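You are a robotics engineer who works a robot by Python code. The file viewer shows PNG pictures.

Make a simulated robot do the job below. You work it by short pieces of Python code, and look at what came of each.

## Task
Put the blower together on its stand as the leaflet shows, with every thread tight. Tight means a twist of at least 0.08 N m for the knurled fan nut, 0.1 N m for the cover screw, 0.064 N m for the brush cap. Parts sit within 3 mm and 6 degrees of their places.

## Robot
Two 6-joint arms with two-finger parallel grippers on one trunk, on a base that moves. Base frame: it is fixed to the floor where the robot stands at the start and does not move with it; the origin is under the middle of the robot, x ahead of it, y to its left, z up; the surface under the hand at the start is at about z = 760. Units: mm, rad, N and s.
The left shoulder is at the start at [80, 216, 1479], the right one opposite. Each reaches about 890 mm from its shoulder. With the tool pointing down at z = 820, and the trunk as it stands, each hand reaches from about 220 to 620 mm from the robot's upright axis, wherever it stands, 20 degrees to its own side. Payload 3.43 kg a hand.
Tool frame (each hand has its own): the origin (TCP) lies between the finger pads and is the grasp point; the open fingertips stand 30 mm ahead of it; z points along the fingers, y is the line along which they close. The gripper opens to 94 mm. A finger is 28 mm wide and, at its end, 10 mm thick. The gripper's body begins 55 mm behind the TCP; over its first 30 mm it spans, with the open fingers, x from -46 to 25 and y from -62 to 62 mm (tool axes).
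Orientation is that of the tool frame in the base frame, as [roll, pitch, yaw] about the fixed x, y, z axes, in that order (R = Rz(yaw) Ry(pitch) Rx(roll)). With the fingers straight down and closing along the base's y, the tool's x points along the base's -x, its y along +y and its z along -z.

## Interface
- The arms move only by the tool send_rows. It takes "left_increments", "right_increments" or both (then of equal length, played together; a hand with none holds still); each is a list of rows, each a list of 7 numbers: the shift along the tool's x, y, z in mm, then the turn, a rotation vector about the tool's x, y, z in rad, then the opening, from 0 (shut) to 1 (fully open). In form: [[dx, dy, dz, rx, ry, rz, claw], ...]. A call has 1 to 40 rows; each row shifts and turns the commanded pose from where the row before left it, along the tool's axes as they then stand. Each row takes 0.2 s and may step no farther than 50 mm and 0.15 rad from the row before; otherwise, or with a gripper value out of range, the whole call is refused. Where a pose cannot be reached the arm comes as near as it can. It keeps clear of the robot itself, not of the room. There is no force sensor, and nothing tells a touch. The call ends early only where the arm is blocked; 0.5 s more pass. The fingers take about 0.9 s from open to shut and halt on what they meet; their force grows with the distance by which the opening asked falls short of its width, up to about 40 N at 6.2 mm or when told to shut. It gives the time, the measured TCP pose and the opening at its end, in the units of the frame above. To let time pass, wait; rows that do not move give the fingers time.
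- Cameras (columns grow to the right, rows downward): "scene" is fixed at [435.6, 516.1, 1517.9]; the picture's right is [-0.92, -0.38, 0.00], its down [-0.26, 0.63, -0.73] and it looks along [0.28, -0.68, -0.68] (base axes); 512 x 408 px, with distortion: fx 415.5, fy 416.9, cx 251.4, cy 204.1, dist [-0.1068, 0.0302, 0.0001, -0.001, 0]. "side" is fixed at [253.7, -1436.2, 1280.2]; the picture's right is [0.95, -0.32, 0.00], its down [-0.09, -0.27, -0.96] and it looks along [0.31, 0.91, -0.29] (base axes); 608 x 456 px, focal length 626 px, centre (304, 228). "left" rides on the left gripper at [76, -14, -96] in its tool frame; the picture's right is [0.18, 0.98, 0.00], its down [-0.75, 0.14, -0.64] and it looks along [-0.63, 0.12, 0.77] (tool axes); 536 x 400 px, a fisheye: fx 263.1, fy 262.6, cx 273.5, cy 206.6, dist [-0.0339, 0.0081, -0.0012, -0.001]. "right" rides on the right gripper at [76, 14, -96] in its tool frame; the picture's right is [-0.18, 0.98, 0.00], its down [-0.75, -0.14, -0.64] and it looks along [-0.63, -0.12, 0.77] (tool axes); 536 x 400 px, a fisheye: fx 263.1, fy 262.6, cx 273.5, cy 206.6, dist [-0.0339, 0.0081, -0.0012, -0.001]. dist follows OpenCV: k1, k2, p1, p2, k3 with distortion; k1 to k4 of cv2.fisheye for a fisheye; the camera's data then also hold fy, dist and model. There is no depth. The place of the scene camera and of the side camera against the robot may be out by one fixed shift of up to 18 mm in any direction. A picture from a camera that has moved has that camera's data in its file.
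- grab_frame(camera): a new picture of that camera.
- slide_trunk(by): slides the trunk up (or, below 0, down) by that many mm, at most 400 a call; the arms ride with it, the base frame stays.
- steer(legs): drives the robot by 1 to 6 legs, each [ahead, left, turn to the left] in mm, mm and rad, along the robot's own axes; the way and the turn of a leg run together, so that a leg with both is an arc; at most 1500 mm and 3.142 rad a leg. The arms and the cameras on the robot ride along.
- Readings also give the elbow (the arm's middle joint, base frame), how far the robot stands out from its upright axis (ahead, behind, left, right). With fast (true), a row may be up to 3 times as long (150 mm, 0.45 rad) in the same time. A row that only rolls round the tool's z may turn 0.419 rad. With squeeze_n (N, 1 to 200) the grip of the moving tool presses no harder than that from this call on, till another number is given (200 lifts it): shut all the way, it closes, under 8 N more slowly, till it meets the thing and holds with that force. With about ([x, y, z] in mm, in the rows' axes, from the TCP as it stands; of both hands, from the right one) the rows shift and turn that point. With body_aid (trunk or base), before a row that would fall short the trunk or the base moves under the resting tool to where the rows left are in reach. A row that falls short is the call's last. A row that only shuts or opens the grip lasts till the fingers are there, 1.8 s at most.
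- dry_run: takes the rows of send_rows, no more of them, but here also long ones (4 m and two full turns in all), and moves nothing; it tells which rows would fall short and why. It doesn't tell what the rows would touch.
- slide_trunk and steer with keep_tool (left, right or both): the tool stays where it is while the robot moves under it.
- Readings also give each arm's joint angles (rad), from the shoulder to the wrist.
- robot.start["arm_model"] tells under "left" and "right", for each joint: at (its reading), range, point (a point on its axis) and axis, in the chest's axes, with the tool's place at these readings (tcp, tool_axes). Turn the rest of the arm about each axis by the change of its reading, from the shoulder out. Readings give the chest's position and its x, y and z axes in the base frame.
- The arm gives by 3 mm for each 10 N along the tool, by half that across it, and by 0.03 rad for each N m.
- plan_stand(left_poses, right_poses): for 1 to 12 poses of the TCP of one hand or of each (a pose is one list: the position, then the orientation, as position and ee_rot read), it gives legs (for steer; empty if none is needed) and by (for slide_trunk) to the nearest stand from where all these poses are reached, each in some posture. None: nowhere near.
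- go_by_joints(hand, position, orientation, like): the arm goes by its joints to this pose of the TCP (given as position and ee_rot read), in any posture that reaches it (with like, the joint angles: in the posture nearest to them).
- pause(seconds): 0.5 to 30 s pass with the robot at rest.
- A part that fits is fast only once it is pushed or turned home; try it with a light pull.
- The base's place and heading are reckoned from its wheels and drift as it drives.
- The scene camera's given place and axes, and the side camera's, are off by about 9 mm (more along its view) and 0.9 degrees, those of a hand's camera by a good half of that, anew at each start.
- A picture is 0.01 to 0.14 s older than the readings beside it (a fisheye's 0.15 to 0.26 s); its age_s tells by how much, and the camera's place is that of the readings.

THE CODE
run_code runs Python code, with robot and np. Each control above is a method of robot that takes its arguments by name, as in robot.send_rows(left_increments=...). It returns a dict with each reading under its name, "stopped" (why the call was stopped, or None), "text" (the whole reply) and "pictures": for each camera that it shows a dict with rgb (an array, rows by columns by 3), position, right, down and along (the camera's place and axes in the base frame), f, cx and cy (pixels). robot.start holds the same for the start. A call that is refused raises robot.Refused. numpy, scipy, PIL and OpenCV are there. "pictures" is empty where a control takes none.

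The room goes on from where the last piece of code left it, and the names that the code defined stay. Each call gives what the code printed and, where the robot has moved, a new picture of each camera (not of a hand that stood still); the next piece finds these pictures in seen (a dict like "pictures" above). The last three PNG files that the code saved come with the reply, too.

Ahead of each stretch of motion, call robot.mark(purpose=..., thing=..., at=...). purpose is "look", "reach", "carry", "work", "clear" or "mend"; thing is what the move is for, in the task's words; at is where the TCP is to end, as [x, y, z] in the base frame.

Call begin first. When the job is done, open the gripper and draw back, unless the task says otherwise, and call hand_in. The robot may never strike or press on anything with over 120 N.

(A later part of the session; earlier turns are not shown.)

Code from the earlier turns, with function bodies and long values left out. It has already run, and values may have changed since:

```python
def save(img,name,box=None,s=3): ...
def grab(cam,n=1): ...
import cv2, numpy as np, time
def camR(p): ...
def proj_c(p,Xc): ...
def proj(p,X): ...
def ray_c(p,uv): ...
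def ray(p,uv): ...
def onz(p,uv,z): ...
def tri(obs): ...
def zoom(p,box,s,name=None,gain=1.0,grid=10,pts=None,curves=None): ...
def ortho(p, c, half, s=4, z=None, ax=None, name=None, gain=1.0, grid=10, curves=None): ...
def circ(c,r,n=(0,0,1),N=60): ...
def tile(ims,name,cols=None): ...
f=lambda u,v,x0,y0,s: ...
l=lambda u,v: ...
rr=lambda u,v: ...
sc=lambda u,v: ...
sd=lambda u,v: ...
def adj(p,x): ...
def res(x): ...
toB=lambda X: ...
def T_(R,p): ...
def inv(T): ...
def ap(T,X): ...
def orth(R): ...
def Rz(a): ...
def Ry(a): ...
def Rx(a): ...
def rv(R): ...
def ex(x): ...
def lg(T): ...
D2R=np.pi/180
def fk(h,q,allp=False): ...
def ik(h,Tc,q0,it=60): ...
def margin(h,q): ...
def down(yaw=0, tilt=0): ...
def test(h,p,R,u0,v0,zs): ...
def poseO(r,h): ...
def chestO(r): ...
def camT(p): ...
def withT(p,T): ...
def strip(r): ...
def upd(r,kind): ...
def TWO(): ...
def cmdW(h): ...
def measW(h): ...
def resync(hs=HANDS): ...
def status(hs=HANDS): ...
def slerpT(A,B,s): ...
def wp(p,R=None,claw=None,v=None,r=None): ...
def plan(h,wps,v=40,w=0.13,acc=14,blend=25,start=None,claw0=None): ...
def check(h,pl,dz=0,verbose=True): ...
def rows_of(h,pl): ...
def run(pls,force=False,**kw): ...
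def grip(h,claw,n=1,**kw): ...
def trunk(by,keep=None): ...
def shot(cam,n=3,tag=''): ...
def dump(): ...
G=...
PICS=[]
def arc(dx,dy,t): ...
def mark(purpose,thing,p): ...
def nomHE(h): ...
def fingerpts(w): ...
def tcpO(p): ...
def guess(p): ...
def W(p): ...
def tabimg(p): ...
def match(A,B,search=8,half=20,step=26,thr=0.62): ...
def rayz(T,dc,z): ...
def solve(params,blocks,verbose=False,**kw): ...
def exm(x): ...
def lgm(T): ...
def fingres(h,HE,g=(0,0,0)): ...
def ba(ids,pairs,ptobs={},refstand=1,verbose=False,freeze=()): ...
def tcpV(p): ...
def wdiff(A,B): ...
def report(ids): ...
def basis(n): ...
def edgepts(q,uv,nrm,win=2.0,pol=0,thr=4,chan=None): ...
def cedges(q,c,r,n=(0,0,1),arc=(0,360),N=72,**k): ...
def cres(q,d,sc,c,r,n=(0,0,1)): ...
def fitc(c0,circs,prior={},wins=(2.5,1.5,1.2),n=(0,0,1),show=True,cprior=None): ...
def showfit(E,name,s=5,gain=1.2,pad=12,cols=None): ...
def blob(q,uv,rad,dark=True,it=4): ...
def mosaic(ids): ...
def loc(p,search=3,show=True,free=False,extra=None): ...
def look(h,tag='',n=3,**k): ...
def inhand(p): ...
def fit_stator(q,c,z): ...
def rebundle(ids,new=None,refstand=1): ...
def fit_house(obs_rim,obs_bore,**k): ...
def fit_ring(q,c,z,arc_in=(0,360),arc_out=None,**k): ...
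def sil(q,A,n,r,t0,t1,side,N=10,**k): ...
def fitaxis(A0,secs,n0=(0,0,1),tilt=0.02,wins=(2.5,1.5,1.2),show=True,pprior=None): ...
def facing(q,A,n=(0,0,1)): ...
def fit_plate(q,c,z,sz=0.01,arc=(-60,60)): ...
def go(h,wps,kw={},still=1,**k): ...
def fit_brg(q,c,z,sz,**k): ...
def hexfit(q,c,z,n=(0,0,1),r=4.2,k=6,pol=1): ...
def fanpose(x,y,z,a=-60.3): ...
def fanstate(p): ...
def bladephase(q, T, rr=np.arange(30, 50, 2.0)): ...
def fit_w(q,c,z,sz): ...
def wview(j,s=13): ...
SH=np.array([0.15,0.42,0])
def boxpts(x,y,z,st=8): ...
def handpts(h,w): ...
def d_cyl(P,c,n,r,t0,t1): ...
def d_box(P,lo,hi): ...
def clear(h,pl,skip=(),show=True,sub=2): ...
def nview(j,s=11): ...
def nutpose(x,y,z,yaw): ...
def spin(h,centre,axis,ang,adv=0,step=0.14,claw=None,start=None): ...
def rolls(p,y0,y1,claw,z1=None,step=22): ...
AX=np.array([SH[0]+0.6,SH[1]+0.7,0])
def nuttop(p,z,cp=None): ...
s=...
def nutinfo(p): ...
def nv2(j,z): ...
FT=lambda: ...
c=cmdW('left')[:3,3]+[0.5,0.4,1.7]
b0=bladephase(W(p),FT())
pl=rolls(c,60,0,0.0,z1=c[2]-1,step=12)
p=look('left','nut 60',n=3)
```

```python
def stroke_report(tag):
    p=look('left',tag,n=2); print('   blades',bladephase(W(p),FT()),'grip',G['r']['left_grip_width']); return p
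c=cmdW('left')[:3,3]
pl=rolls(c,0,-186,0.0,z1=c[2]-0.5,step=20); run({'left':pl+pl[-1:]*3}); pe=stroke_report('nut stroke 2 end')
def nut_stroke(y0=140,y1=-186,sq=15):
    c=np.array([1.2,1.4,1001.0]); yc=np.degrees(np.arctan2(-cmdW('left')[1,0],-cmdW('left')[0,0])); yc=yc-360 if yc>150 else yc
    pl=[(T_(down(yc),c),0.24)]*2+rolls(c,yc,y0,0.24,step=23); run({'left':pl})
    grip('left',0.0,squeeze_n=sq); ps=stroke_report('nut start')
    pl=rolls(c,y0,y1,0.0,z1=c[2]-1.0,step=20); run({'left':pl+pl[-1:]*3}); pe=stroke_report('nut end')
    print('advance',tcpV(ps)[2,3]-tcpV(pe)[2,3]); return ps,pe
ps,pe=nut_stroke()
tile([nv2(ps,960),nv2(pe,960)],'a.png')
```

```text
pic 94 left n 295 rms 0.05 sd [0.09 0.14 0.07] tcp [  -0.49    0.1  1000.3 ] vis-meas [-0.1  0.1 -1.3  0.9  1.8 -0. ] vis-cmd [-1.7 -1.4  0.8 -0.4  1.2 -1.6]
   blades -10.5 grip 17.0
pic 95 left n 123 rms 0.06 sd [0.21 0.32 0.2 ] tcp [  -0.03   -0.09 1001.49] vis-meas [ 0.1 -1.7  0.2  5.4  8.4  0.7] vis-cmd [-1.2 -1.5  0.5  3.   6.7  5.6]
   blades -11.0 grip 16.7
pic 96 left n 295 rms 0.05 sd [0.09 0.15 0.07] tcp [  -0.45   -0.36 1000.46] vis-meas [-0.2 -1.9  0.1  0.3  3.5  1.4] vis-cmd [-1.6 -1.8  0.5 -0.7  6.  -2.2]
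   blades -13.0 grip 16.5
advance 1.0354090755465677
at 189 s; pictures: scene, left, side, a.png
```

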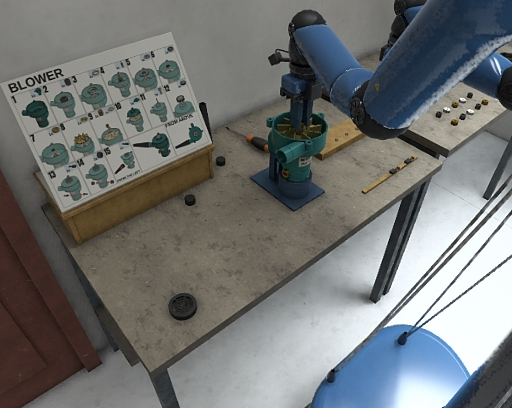

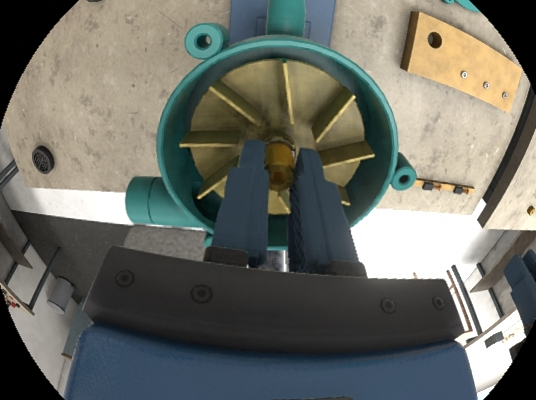

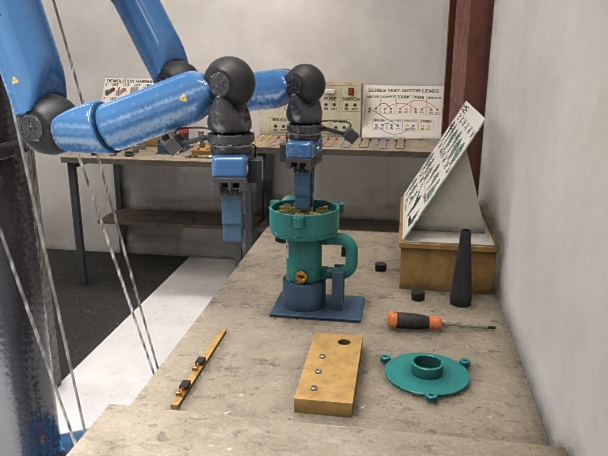

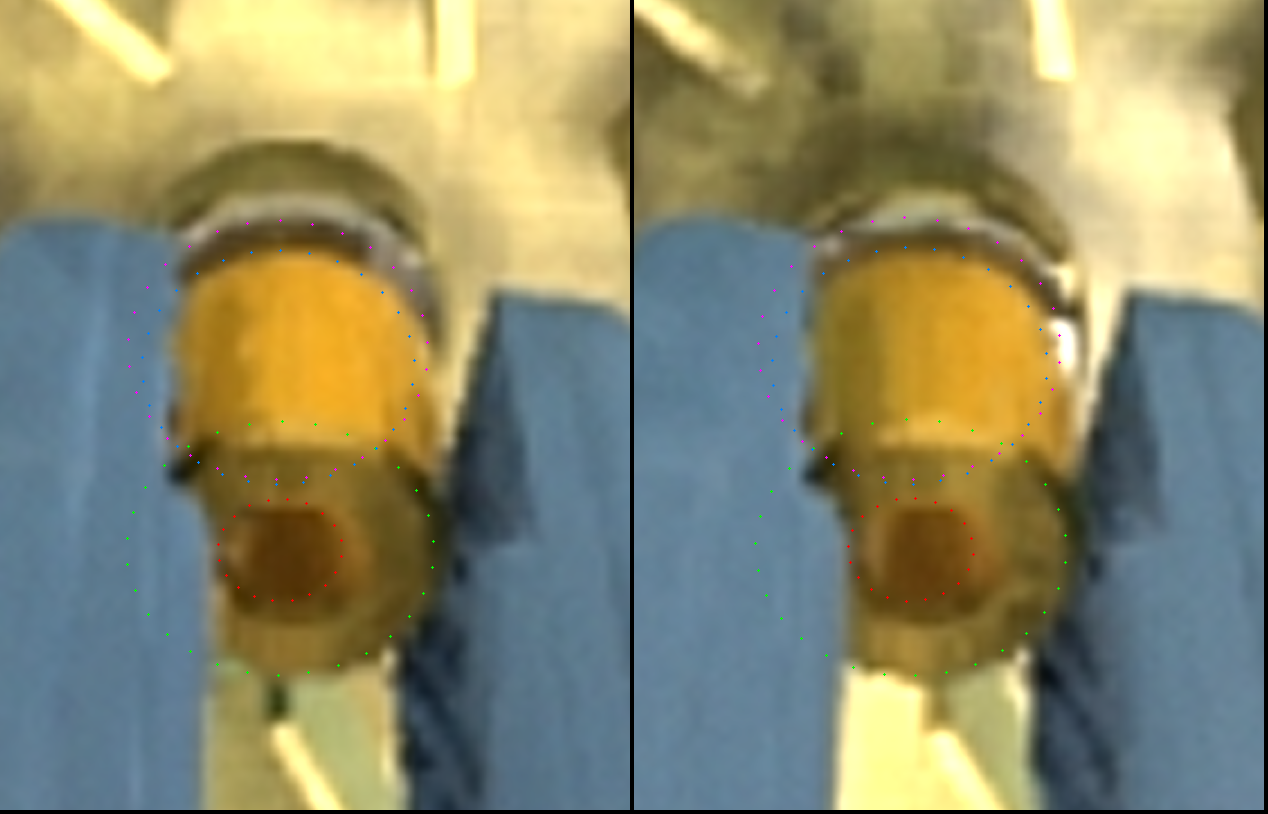

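```python
ps,pe=nut_stroke(140,-10)
c=cmdW('left')[:3,3]
pl=rolls(c,-10,-110,0.0,z1=c[2]-0.2,step=16); run({'left':pl+pl[-1:]*3}); pe2=stroke_report('nut end b'); status(['left'])
tile([nv2(pe,959),nv2(pe2,959)],'a.png')
```

```text
pic 97 left n 268 rms 0.06 sd [0.13 0.19 0.14] tcp [  -0.66    0.21 1000.44] vis-meas [ 0.3 -1.1 -0.5  0.5  2.4  2.9] vis-cmd [-1.9 -1.2 -0.6  4.2  4.6 -1.3]
   blades -13.5 grip 16.7
pic 98 left n 275 rms 0.06 sd [0.08 0.1  0.05] tcp [  1.     0.9  999.86] vis-meas [ 0.8 -0.6  0.1  1.8 -0.1 -1.8] vis-cmd [-0.2 -0.5 -0.1  0.2  3.6 -3.1]
   blades -9.0 grip 16.7
advance 0.581563503130269
pic 99 left n 190 rms 0.13 sd [0.19 0.2  0.17] tcp [  0.21   0.1  999.43] vis-meas [ 0.  -1.  -0.2 -2.4  0.8 -2. ] vis-cmd [-1.  -1.3 -0.4 -3.5  2.  -4.1]
   blades -9.0 grip 16.7
left cmd [  1.2   1.4 999.8] meas-cmd [-1.02 -0.3  -0.19] rot(mrad,W) [-1.1  1.3 -2. ] grip 16.7 q [-0.433, 0.442, 0.0, 1.278, 0.002, -1.721, -1.487]
t 199.4 chest [-540.98   -0.23 1506.2 ]
at 199 s; pictures: scene, left, side, a.png
```

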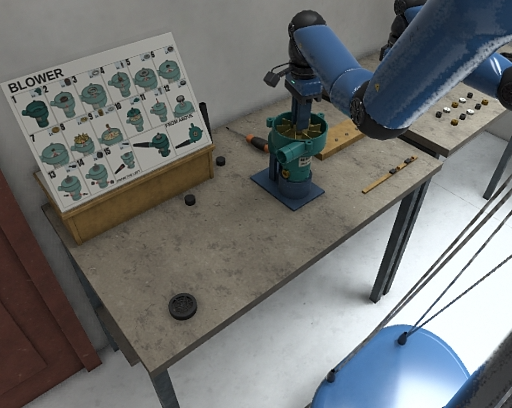

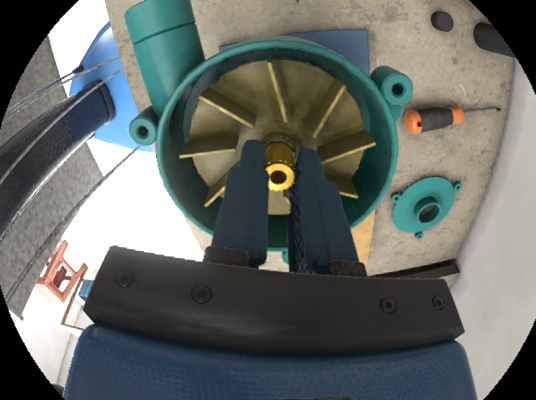

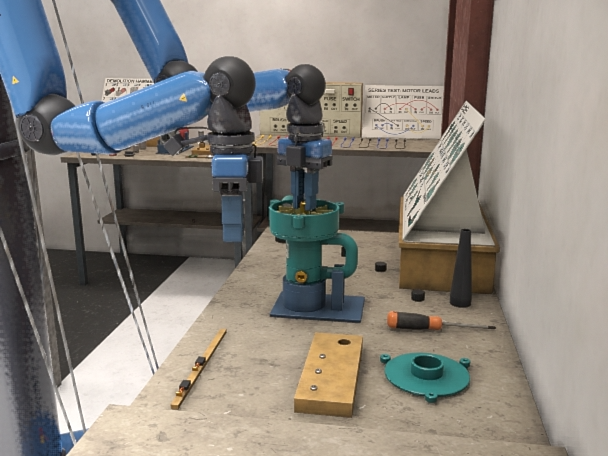

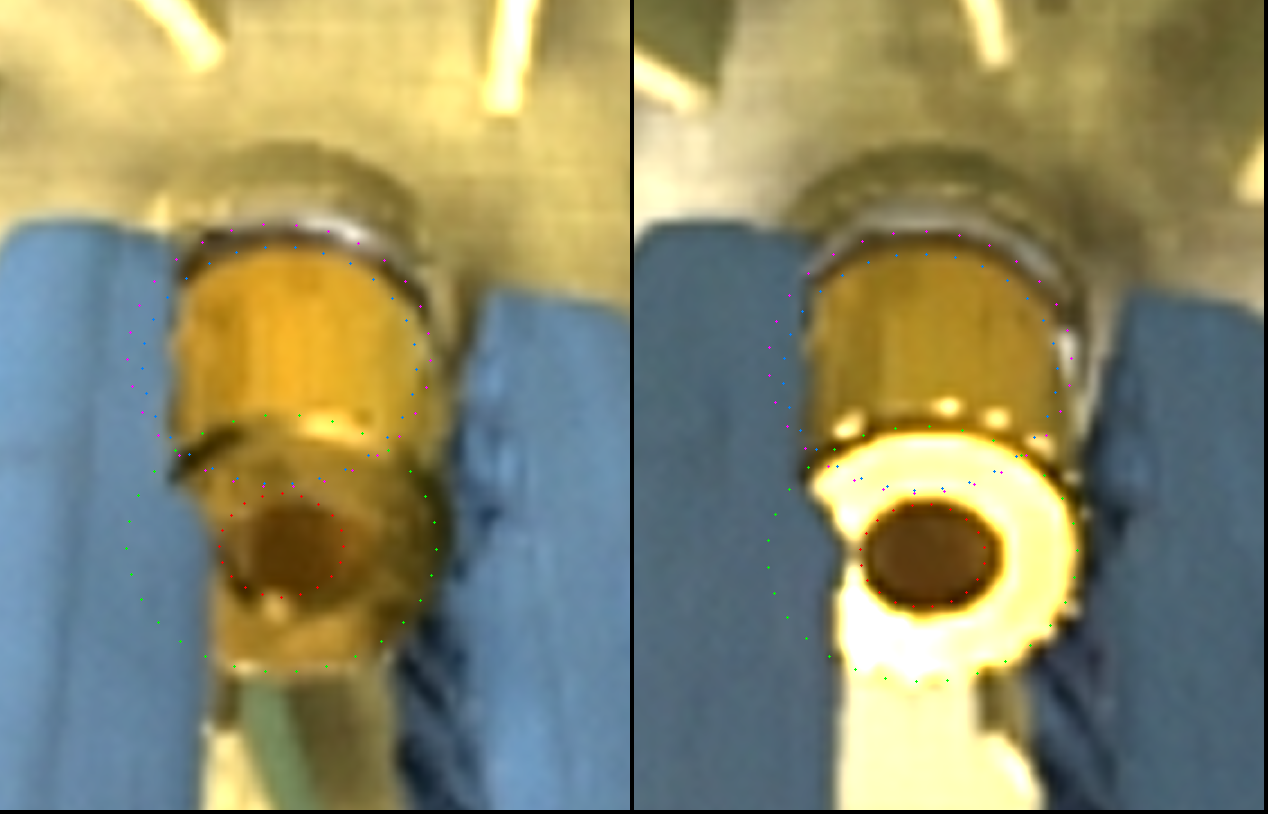

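```python
c=cmdW('left')[:3,3]
pl=rolls(c,-110,-186,0.0,z1=c[2]-0.2,step=16); run({'left':pl+pl[-1:]*3}); pe=stroke_report('nut end c'); status(['left'])
```

```text
pic 100 left n 295 rms 0.05 sd [0.09 0.14 0.07] tcp [ -0.18   0.48 999.5 ] vis-meas [-0.2 -1.1  0.1  1.9  2.5 -1.7] vis-cmd [-1.4 -0.9 -0.1 -1.2  3.2  0.7]
   blades -10.0 grip 16.7
left cmd [  1.2   1.4 999.6] meas-cmd [-1.16  0.19 -0.19] rot(mrad,W) [-3.2  0.7  2.4] grip 16.7 q [-0.433, 0.438, 0.0, 1.283, 0.002, -1.721, -2.81]
t 201.7 chest [-540.44   -0.4  1506.2 ]
at 202 s; pictures: scene, left, side
```

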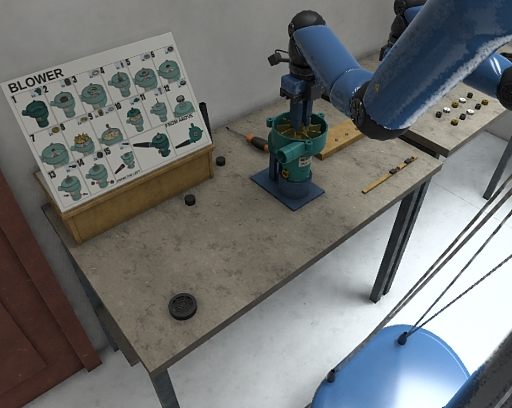

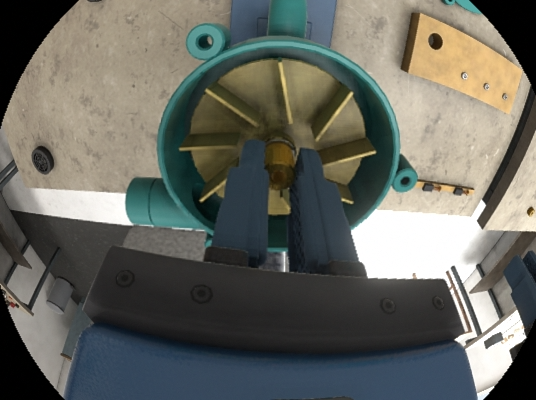

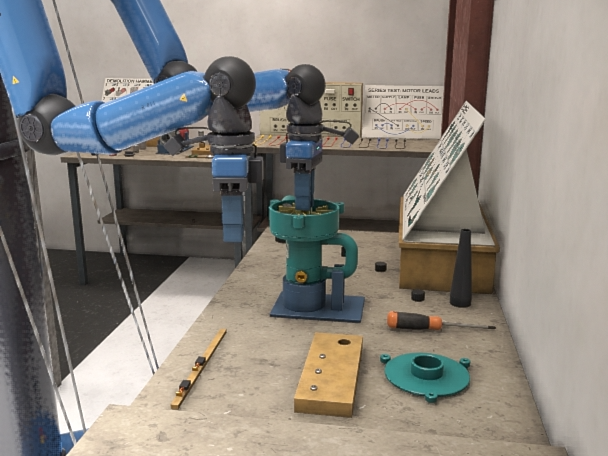

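```python
ps,pe=nut_stroke(140,70); status(['left'])
c=cmdW('left')[:3,3]
pl=rolls(c,70,0,0.0,z1=c[2]-0.1,step=14); run({'left':pl+pl[-1:]*3}); pe2=stroke_report('nut end e'); status(['left'])
tile([nv2(ps,958.3),nv2(pe,958.3),nv2(pe2,958.3)],'a.png')
```

```text
pic 101 left n 273 rms 0.07 sd [0.13 0.18 0.13] tcp [  -0.01    0.31 1002.05] vis-meas [-0.6 -0.1  0.8 -1.   5.   0. ] vis-cmd [-1.2 -1.1  1.1  4.3  6.  -1.1]
   blades -11.25 grip 16.8
pic 102 left n 153 rms 0.14 sd [0.17 0.18 0.09] tcp [   0.29    0.26 1001.76] vis-meas [ 0.4  0.2 -0.9  0.1  2.6 -1.2] vis-cmd [-0.9 -1.1  1.8  1.7 -0.5 -4.6]
   blades -11.75 grip 16.8
advance 0.29361590548421646
left cmd [   1.2    1.4 1000. ] meas-cmd [-1.27 -1.33  2.61] rot(mrad,W) [ 1.6 -3.1 -3.4] grip 16.8 q [-0.435, 0.44, 0.0, 1.286, -0.002, -1.724, 1.655]
t 210.0 chest [-540.67    0.04 1506.5 ]
pic 103 left n 358 rms 0.08 sd [0.07 0.1  0.04] tcp [   0.23    0.37 1001.56] vis-meas [ 0.8  0.1 -0.8  0.8  2.8 -2. ] vis-cmd [-1.  -1.   1.7 -0.5 -1.8 -7.9]
   blades -12.0 grip 16.8
left cmd [  1.2   1.4 999.9] meas-cmd [-1.81 -1.16  2.51] rot(mrad,W) [-1.3 -4.6 -5.9] grip 16.8 q [-0.435, 0.435, 0.0, 1.293, 0.0, -1.724, 0.431]
t 212.4 chest [-540.18   -0.04 1506.5 ]
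at 212 s; pictures: scene, left, side, a.png
```

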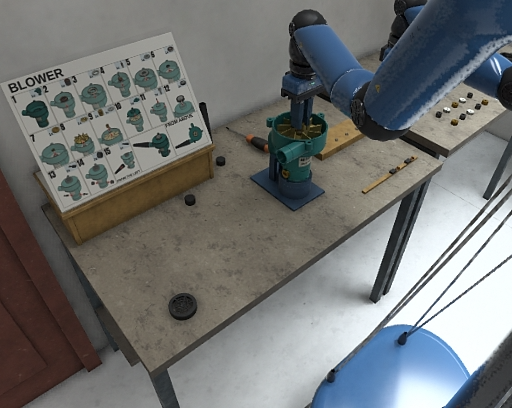

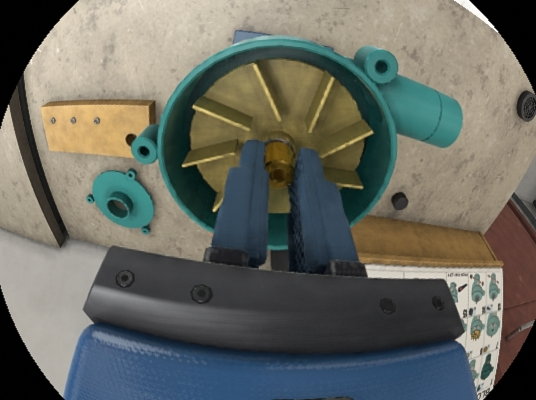

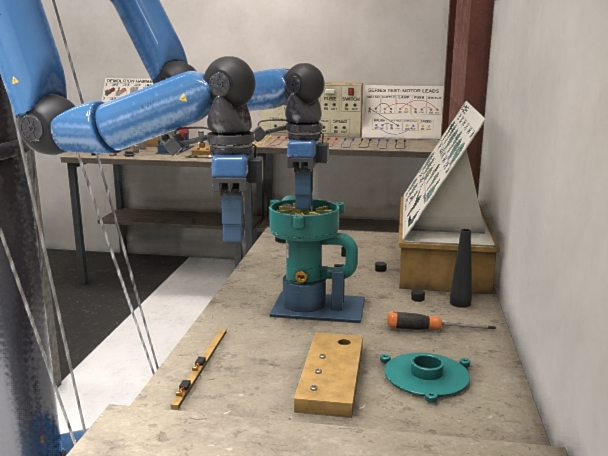

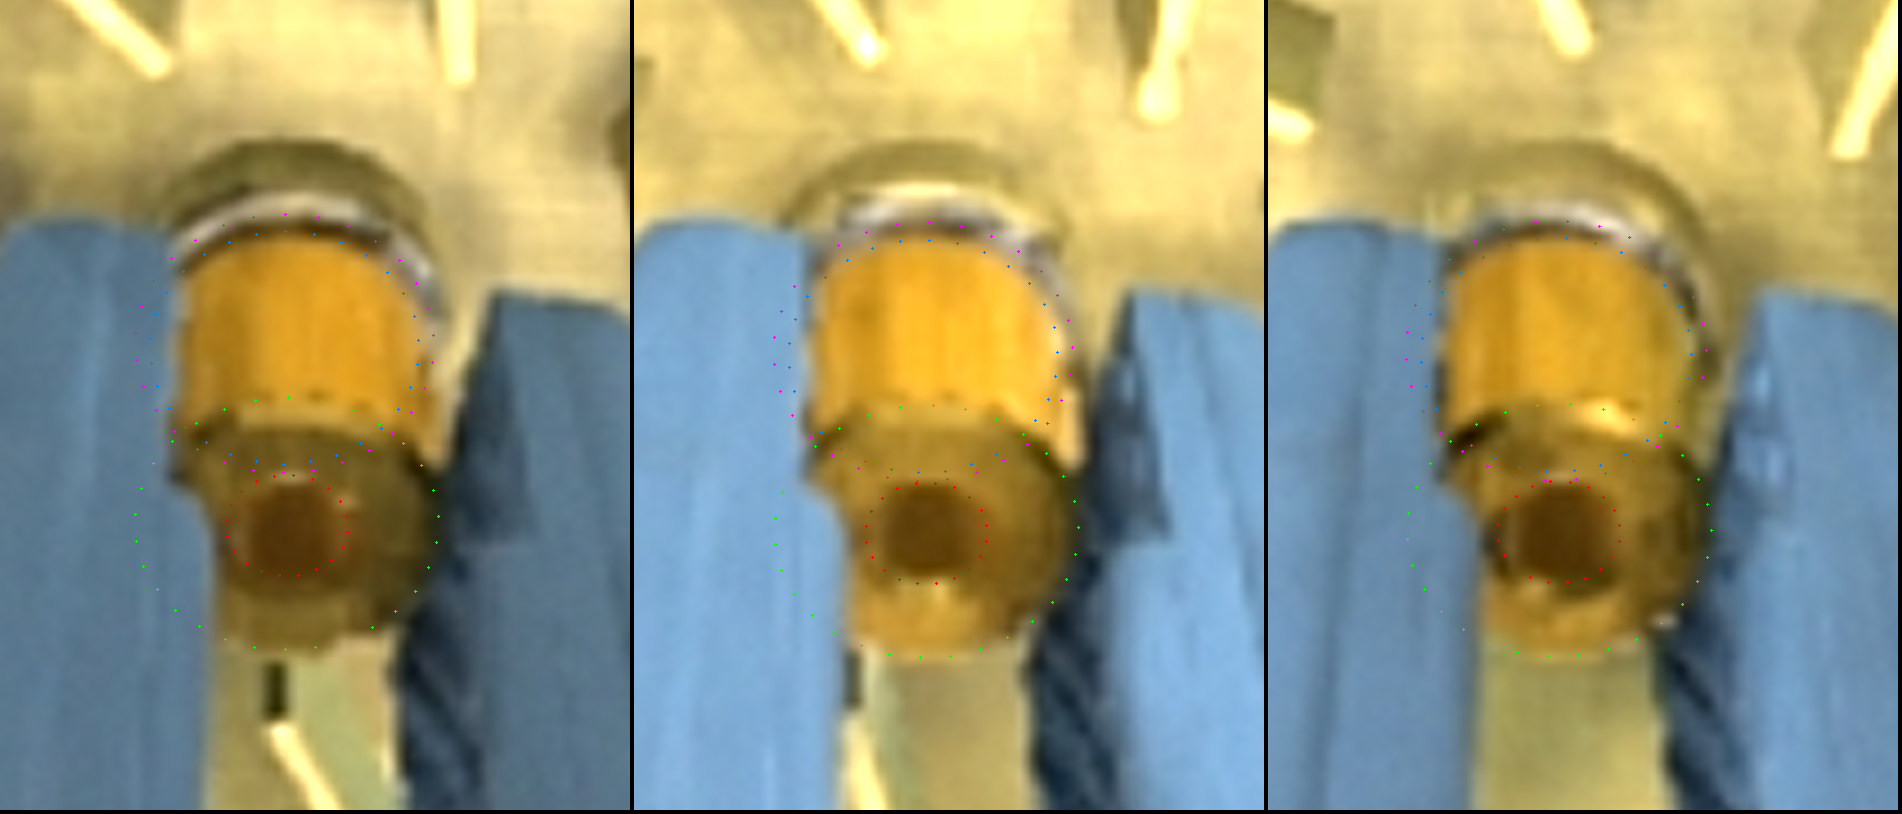

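```python
c=cmdW('left')[:3,3]
pl=rolls(c,0,-93,0.0,step=14); run({'left':pl+pl[-1:]*3}); pe=stroke_report('nut end f'); status(['left'])
pl=rolls(c,-93,-186,0.0,step=14); run({'left':pl+pl[-1:]*3}); pe2=stroke_report('nut end g'); status(['left'])
tile([nv2(pe,958.3),nv2(pe2,958.3),nv2(PICS[100],958.3)],'a.png')
```

```text
pic 104 left n 160 rms 0.1 sd [0.22 0.22 0.17] tcp [  -0.24    0.38 1001.23] vis-meas [ 0.   0.2 -0.9 -4.4 -0.7 -1.4] vis-cmd [ -1.4  -1.    1.3  -4.9   1.3 -10.2]
   blades -2.25 grip 16.8
left cmd [  1.2   1.4 999.9] meas-cmd [-1.45 -1.2   2.21] rot(mrad,W) [-0.5  2.  -8.7] grip 16.8 q [-0.433, 0.44, 0.0, 1.285, 0.002, -1.724, -1.196]
t 214.7 chest [-540.49   -0.09 1506.5 ]
pic 105 left n 296 rms 0.05 sd [0.09 0.15 0.07] tcp [  -0.98   -0.19 1001.15] vis-meas [ 0.  -1.2  0.7  0.4  2.9 -0.1] vis-cmd [-2.2 -1.6  1.3 -1.1  0.4 -2.6]
   blades -14.5 grip 16.8
left cmd [  1.2   1.4 999.9] meas-cmd [-2.23 -0.37  0.51] rot(mrad,W) [-1.5 -2.5 -2.6] grip 16.8 q [-0.435, 0.438, 0.0, 1.288, 0.0, -1.724, -2.812]
t 217.0 chest [-540.45    0.05 1506.5 ]
at 217 s; pictures: scene, left, side, a.png
```

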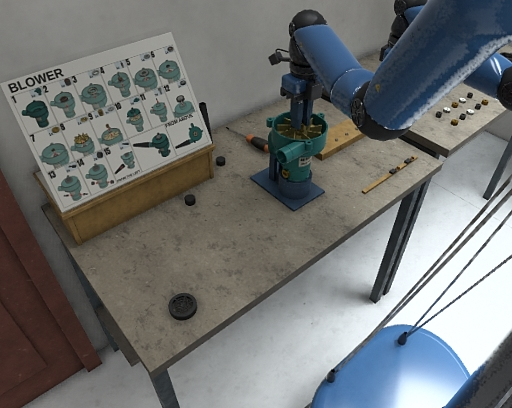

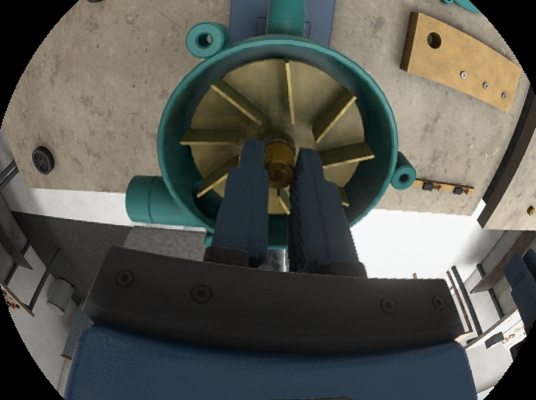

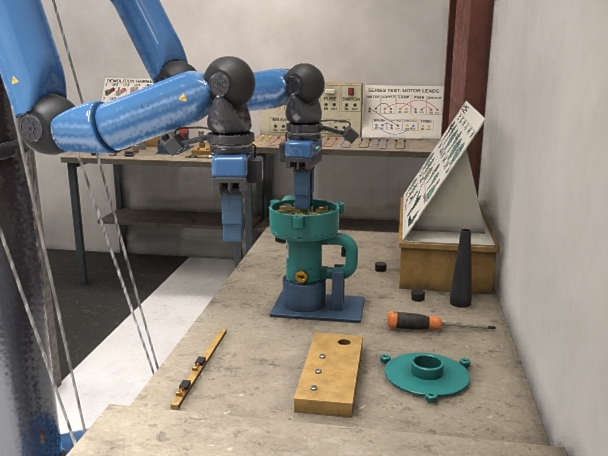

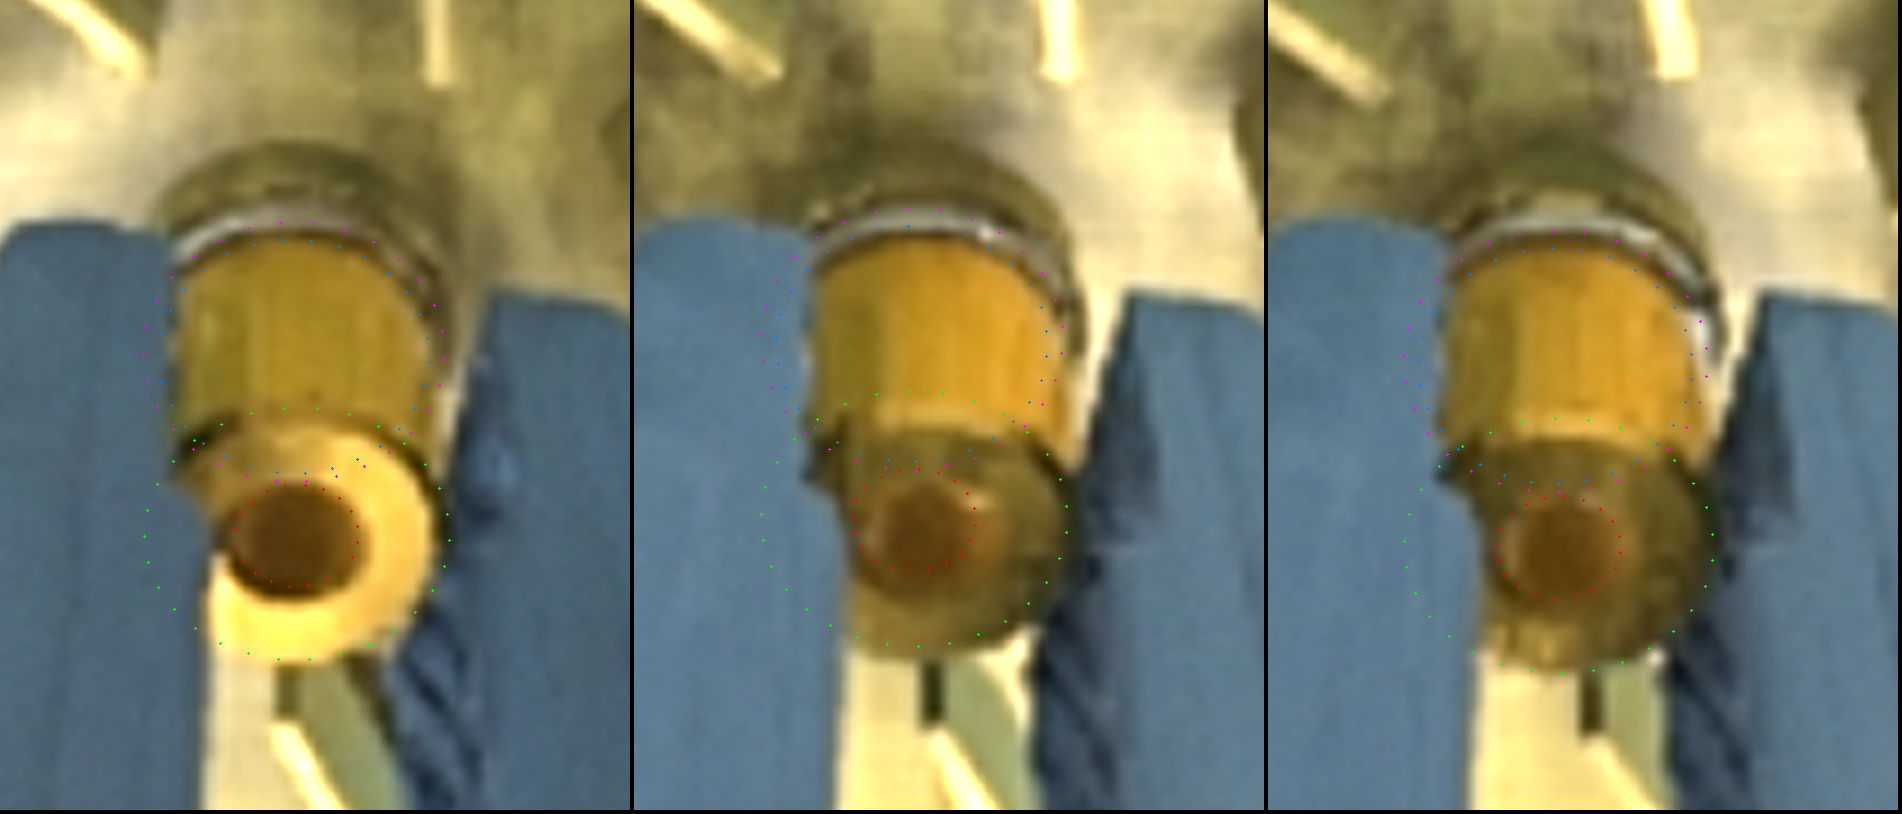

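```python
from scipy.spatial import cKDTree
def hh(TL_,cl,TR_,cr): return cKDTree(ap(TL_,handpts('left',94*cl))).query(ap(TR_,handpts('right',94*cr)))[0].min()
def holdpose(ph,k=-3,s=27,z0=959.5,tilt=40):
    al=(ph+40*k)*D2R; d=np.array([np.cos(al+23*D2R),np.sin(al+23*D2R),0]); P=SH+24.5*np.array([np.cos(al),np.sin(al),0])+s*d+[0,0,z0]
    R=down(np.degrees(al)+23+180,tilt); return T_(R,P-R@[14,0,30])
def tnut(yaw,tilt=20,off=3.5,z=972.0,c=None):
    R=down(yaw,tilt); c=AX if c is None else c; return T_(R,c+[0,0,z]-R@[-off,0,30])
TR=holdpose(-14.5); print(TR[:3,3]); check('right',[(TR,0)]); clear('right',[(TR,0.09)])
for y in (-70,-80,-110,-145,-155): print(y,round(hh(tnut(y),0.24,TR,0.09),1),round(hh(tnut(y),0.18,TR,0.01),1),check('left',[(tnut(y),0)],verbose=False),clear('left',[(tnut(y),0.24)],show=False))
zoom(W(shot('side',4)),(255,85,370,215),7,'a.png',gain=1.3,grid=0,curves=[proj(W(7),ap(tcpV(105),handpts('left',16.8))[::3])])
```

```text
[-30.05 -50.14 991.48]
right rows 1 worst margin,joint,row (np.float64(0.648), 5, 0) err 0.0 end q [-0.11  0.08  0.    1.61  0.62 -1.36 -1.11]
right clearance {'volute': (0.4, 0), 'bosses': (11.2, 0), 'barrel': (37.9, 0)}
-70 8.6 9.8 True {'volute': (24.5, 0), 'bosses': (34.4, 0), 'outlet': (36.3, 0)}
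-80 9.7 11.1 True {'volute': (24.5, 0), 'bosses': (34.8, 0), 'outlet': (33.1, 0)}
-110 18.7 18.8 True {'volute': (24.6, 0), 'bosses': (33.8, 0), 'outlet': (29.0, 0)}
-145 12.2 14.2 True {'volute': (24.5, 0), 'outlet': (35.4, 0)}
-155 8.6 11.1 True {'volute': (24.5, 0), 'outlet': (36.0, 0)}
at 217 s; pictures: a.png
```

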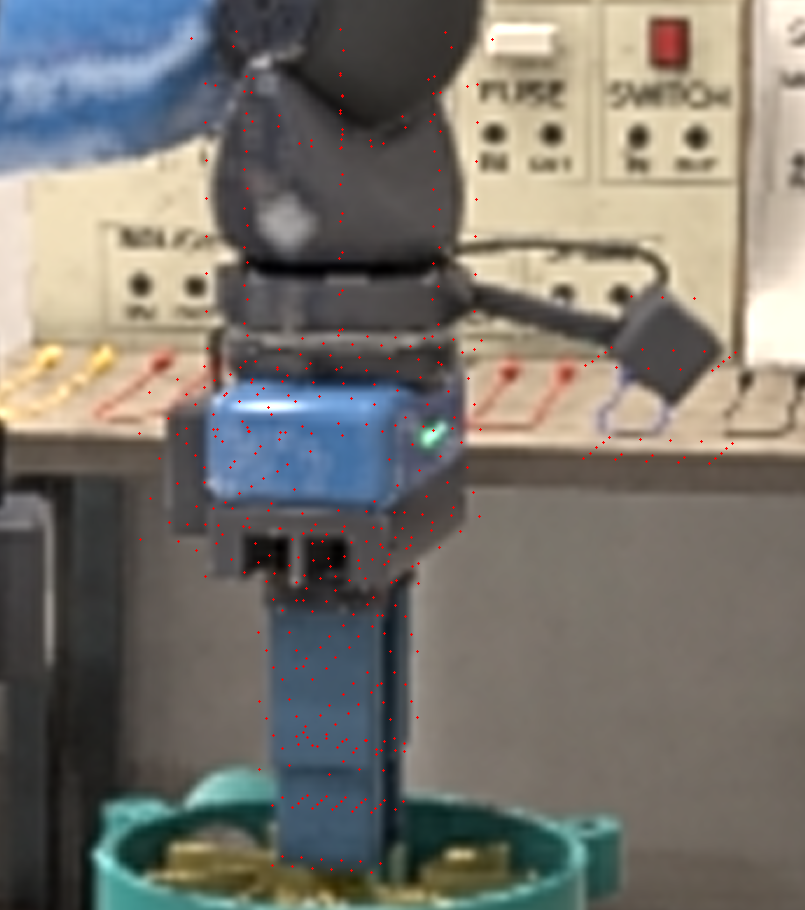

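```python
AX=np.array([1.2,1.4,0])
mark('work','knurled fan nut',tnut(-75)[:3,3])
T0=cmdW('left'); T1=tnut(-75)
pl=[(T0,0.24)]*3+plan('left',[wp(T1[:3,3],T1[:3,:3],0.24)],claw0=0.24); check('left',pl); clear('left',pl)
run({'left':pl+pl[-1:]*2}); p=look('left','nut lean'); ph=bladephase(W(p),FT()); print(ph)
TR=holdpose(ph,s=23.5,z0=960); out=-TR[:3,2]*[1,1,0]; out/=np.linalg.norm(out)
mark('reach','fan',TR[:3,3])
pr=plan('right',[wp(TR[:3,3]+out*60+[0,0,45],TR[:3,:3],0.1,r=25),wp(TR[:3,3]+out*6+[0,0,16],claw=0.1,v=18)]); check('right',pr); clear('right',pr); print(min(hh(T1,0.24,T,c) for T,c in pr))
print(robot.dry_run(right_increments=rows_of('right',pr+[(TR,0.1)]))['text'])
```

```text
left rows 21 worst margin,joint,row (np.float64(0.19), 6, 0) err 0.0 end q [-0.29  0.29  0.    1.46  0.29 -1.56 -0.99]
left clearance {'volute': (24.0, 20), 'outlet': (28.3, 13), 'bosses': (34.5, 19)}
pic 107 left n 107 rms 0.09 sd [0.26 0.27 0.19] tcp [ -4.08  13.99 999.35] vis-meas [-0.6 -1.   0.5 -2.5 -1.3 -0.5] vis-cmd [-1.8 -0.5  0.4  2.1 -2.  -0.9]
-9.5
right rows 16 worst margin,joint,row (np.float64(0.105), 5, 0) err 0.0 end q [-0.09  0.12  0.    1.61  0.65 -1.46 -1.18]
right clearance {'bosses': (14.1, 14), 'volute': (5.8, 15)}
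17.435044206262805
every row is in reach
at 222 s; pictures: scene, left, side
```

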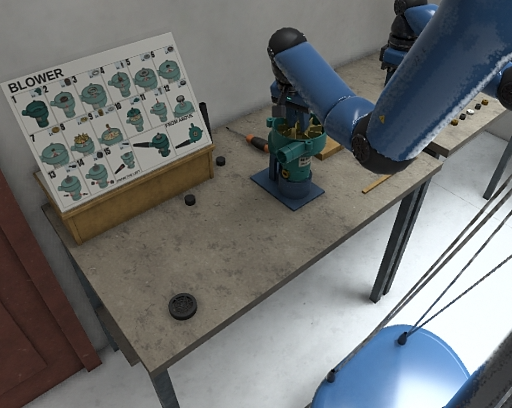

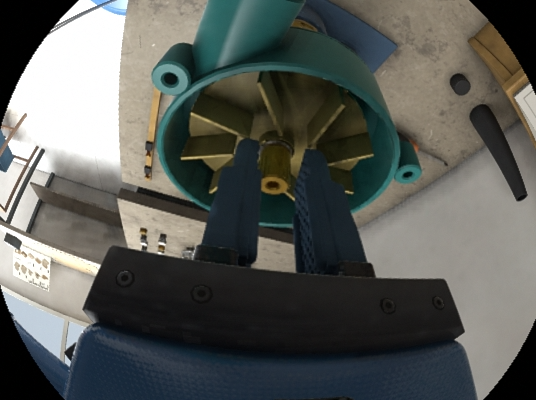

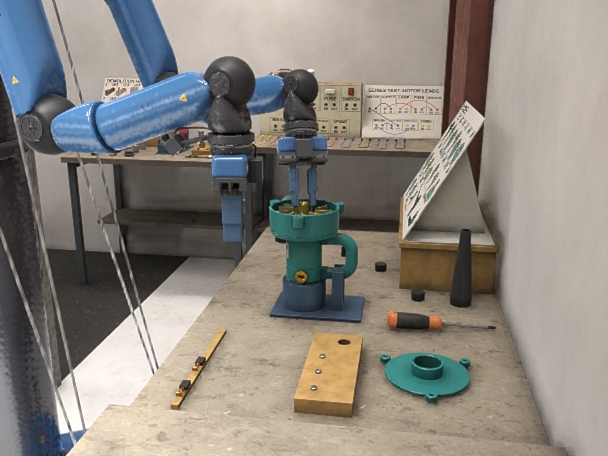

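```python
run({'right':pr+pr[-1:]*2}); status(['right'])
p=look('right','pre hold',n=4); p2=look('left','pre hold',n=3); ph=bladephase(W(p2),FT()); print(ph)
al=(ph-120)*D2R; bl_=np.array([SH+24.5*np.array([np.cos(al),np.sin(al),0])+s*np.array([np.cos(al+23*D2R),np.sin(al+23*D2R),0])+[0,0,966] for s in range(0,32,3)])
print(ap(inv(tcpV(p)),bl_[[0,5,10]]))
zoom(W(p),(190,70,370,230),6,'a.png',gain=1.5,grid=0,curves=[proj(W(p),bl_)])
```

```text
right cmd [ -26.24  -54.98 1007.98] meas-cmd [-2.27  0.01 -0.35] rot(mrad,W) [ 1.8  4.8 -0.6] grip 9.0 q [-0.091, 0.113, 0.0, 1.618, 0.646, -1.461, -1.173]
t 225.8 chest [-540.21   -0.84 1507.1 ]
pic 108 right n 194 rms 0.12 sd [0.18 0.17 0.1 ] tcp [ -27.62  -55.41 1008.14] vis-meas [ 0.9 -0.4  0.5  1.9  0.8 -0.8] vis-cmd [-1.4 -0.4  0.2  3.7  5.5 -1.4]
pic 109 left n 109 rms 0.09 sd [0.26 0.23 0.18] tcp [ -4.02  14.09 999.43] vis-meas [-0.6 -1.   0.5 -2.7 -1.5 -1.7] vis-cmd [-1.7 -0.4  0.4  1.9 -2.3 -2.1]
-9.75
[[-2.61 -1.31 57.29]
 [ 8.86 -1.27 47.62]
 [20.33 -1.22 37.96]]
at 226 s; pictures: scene, right, side, a.png
```

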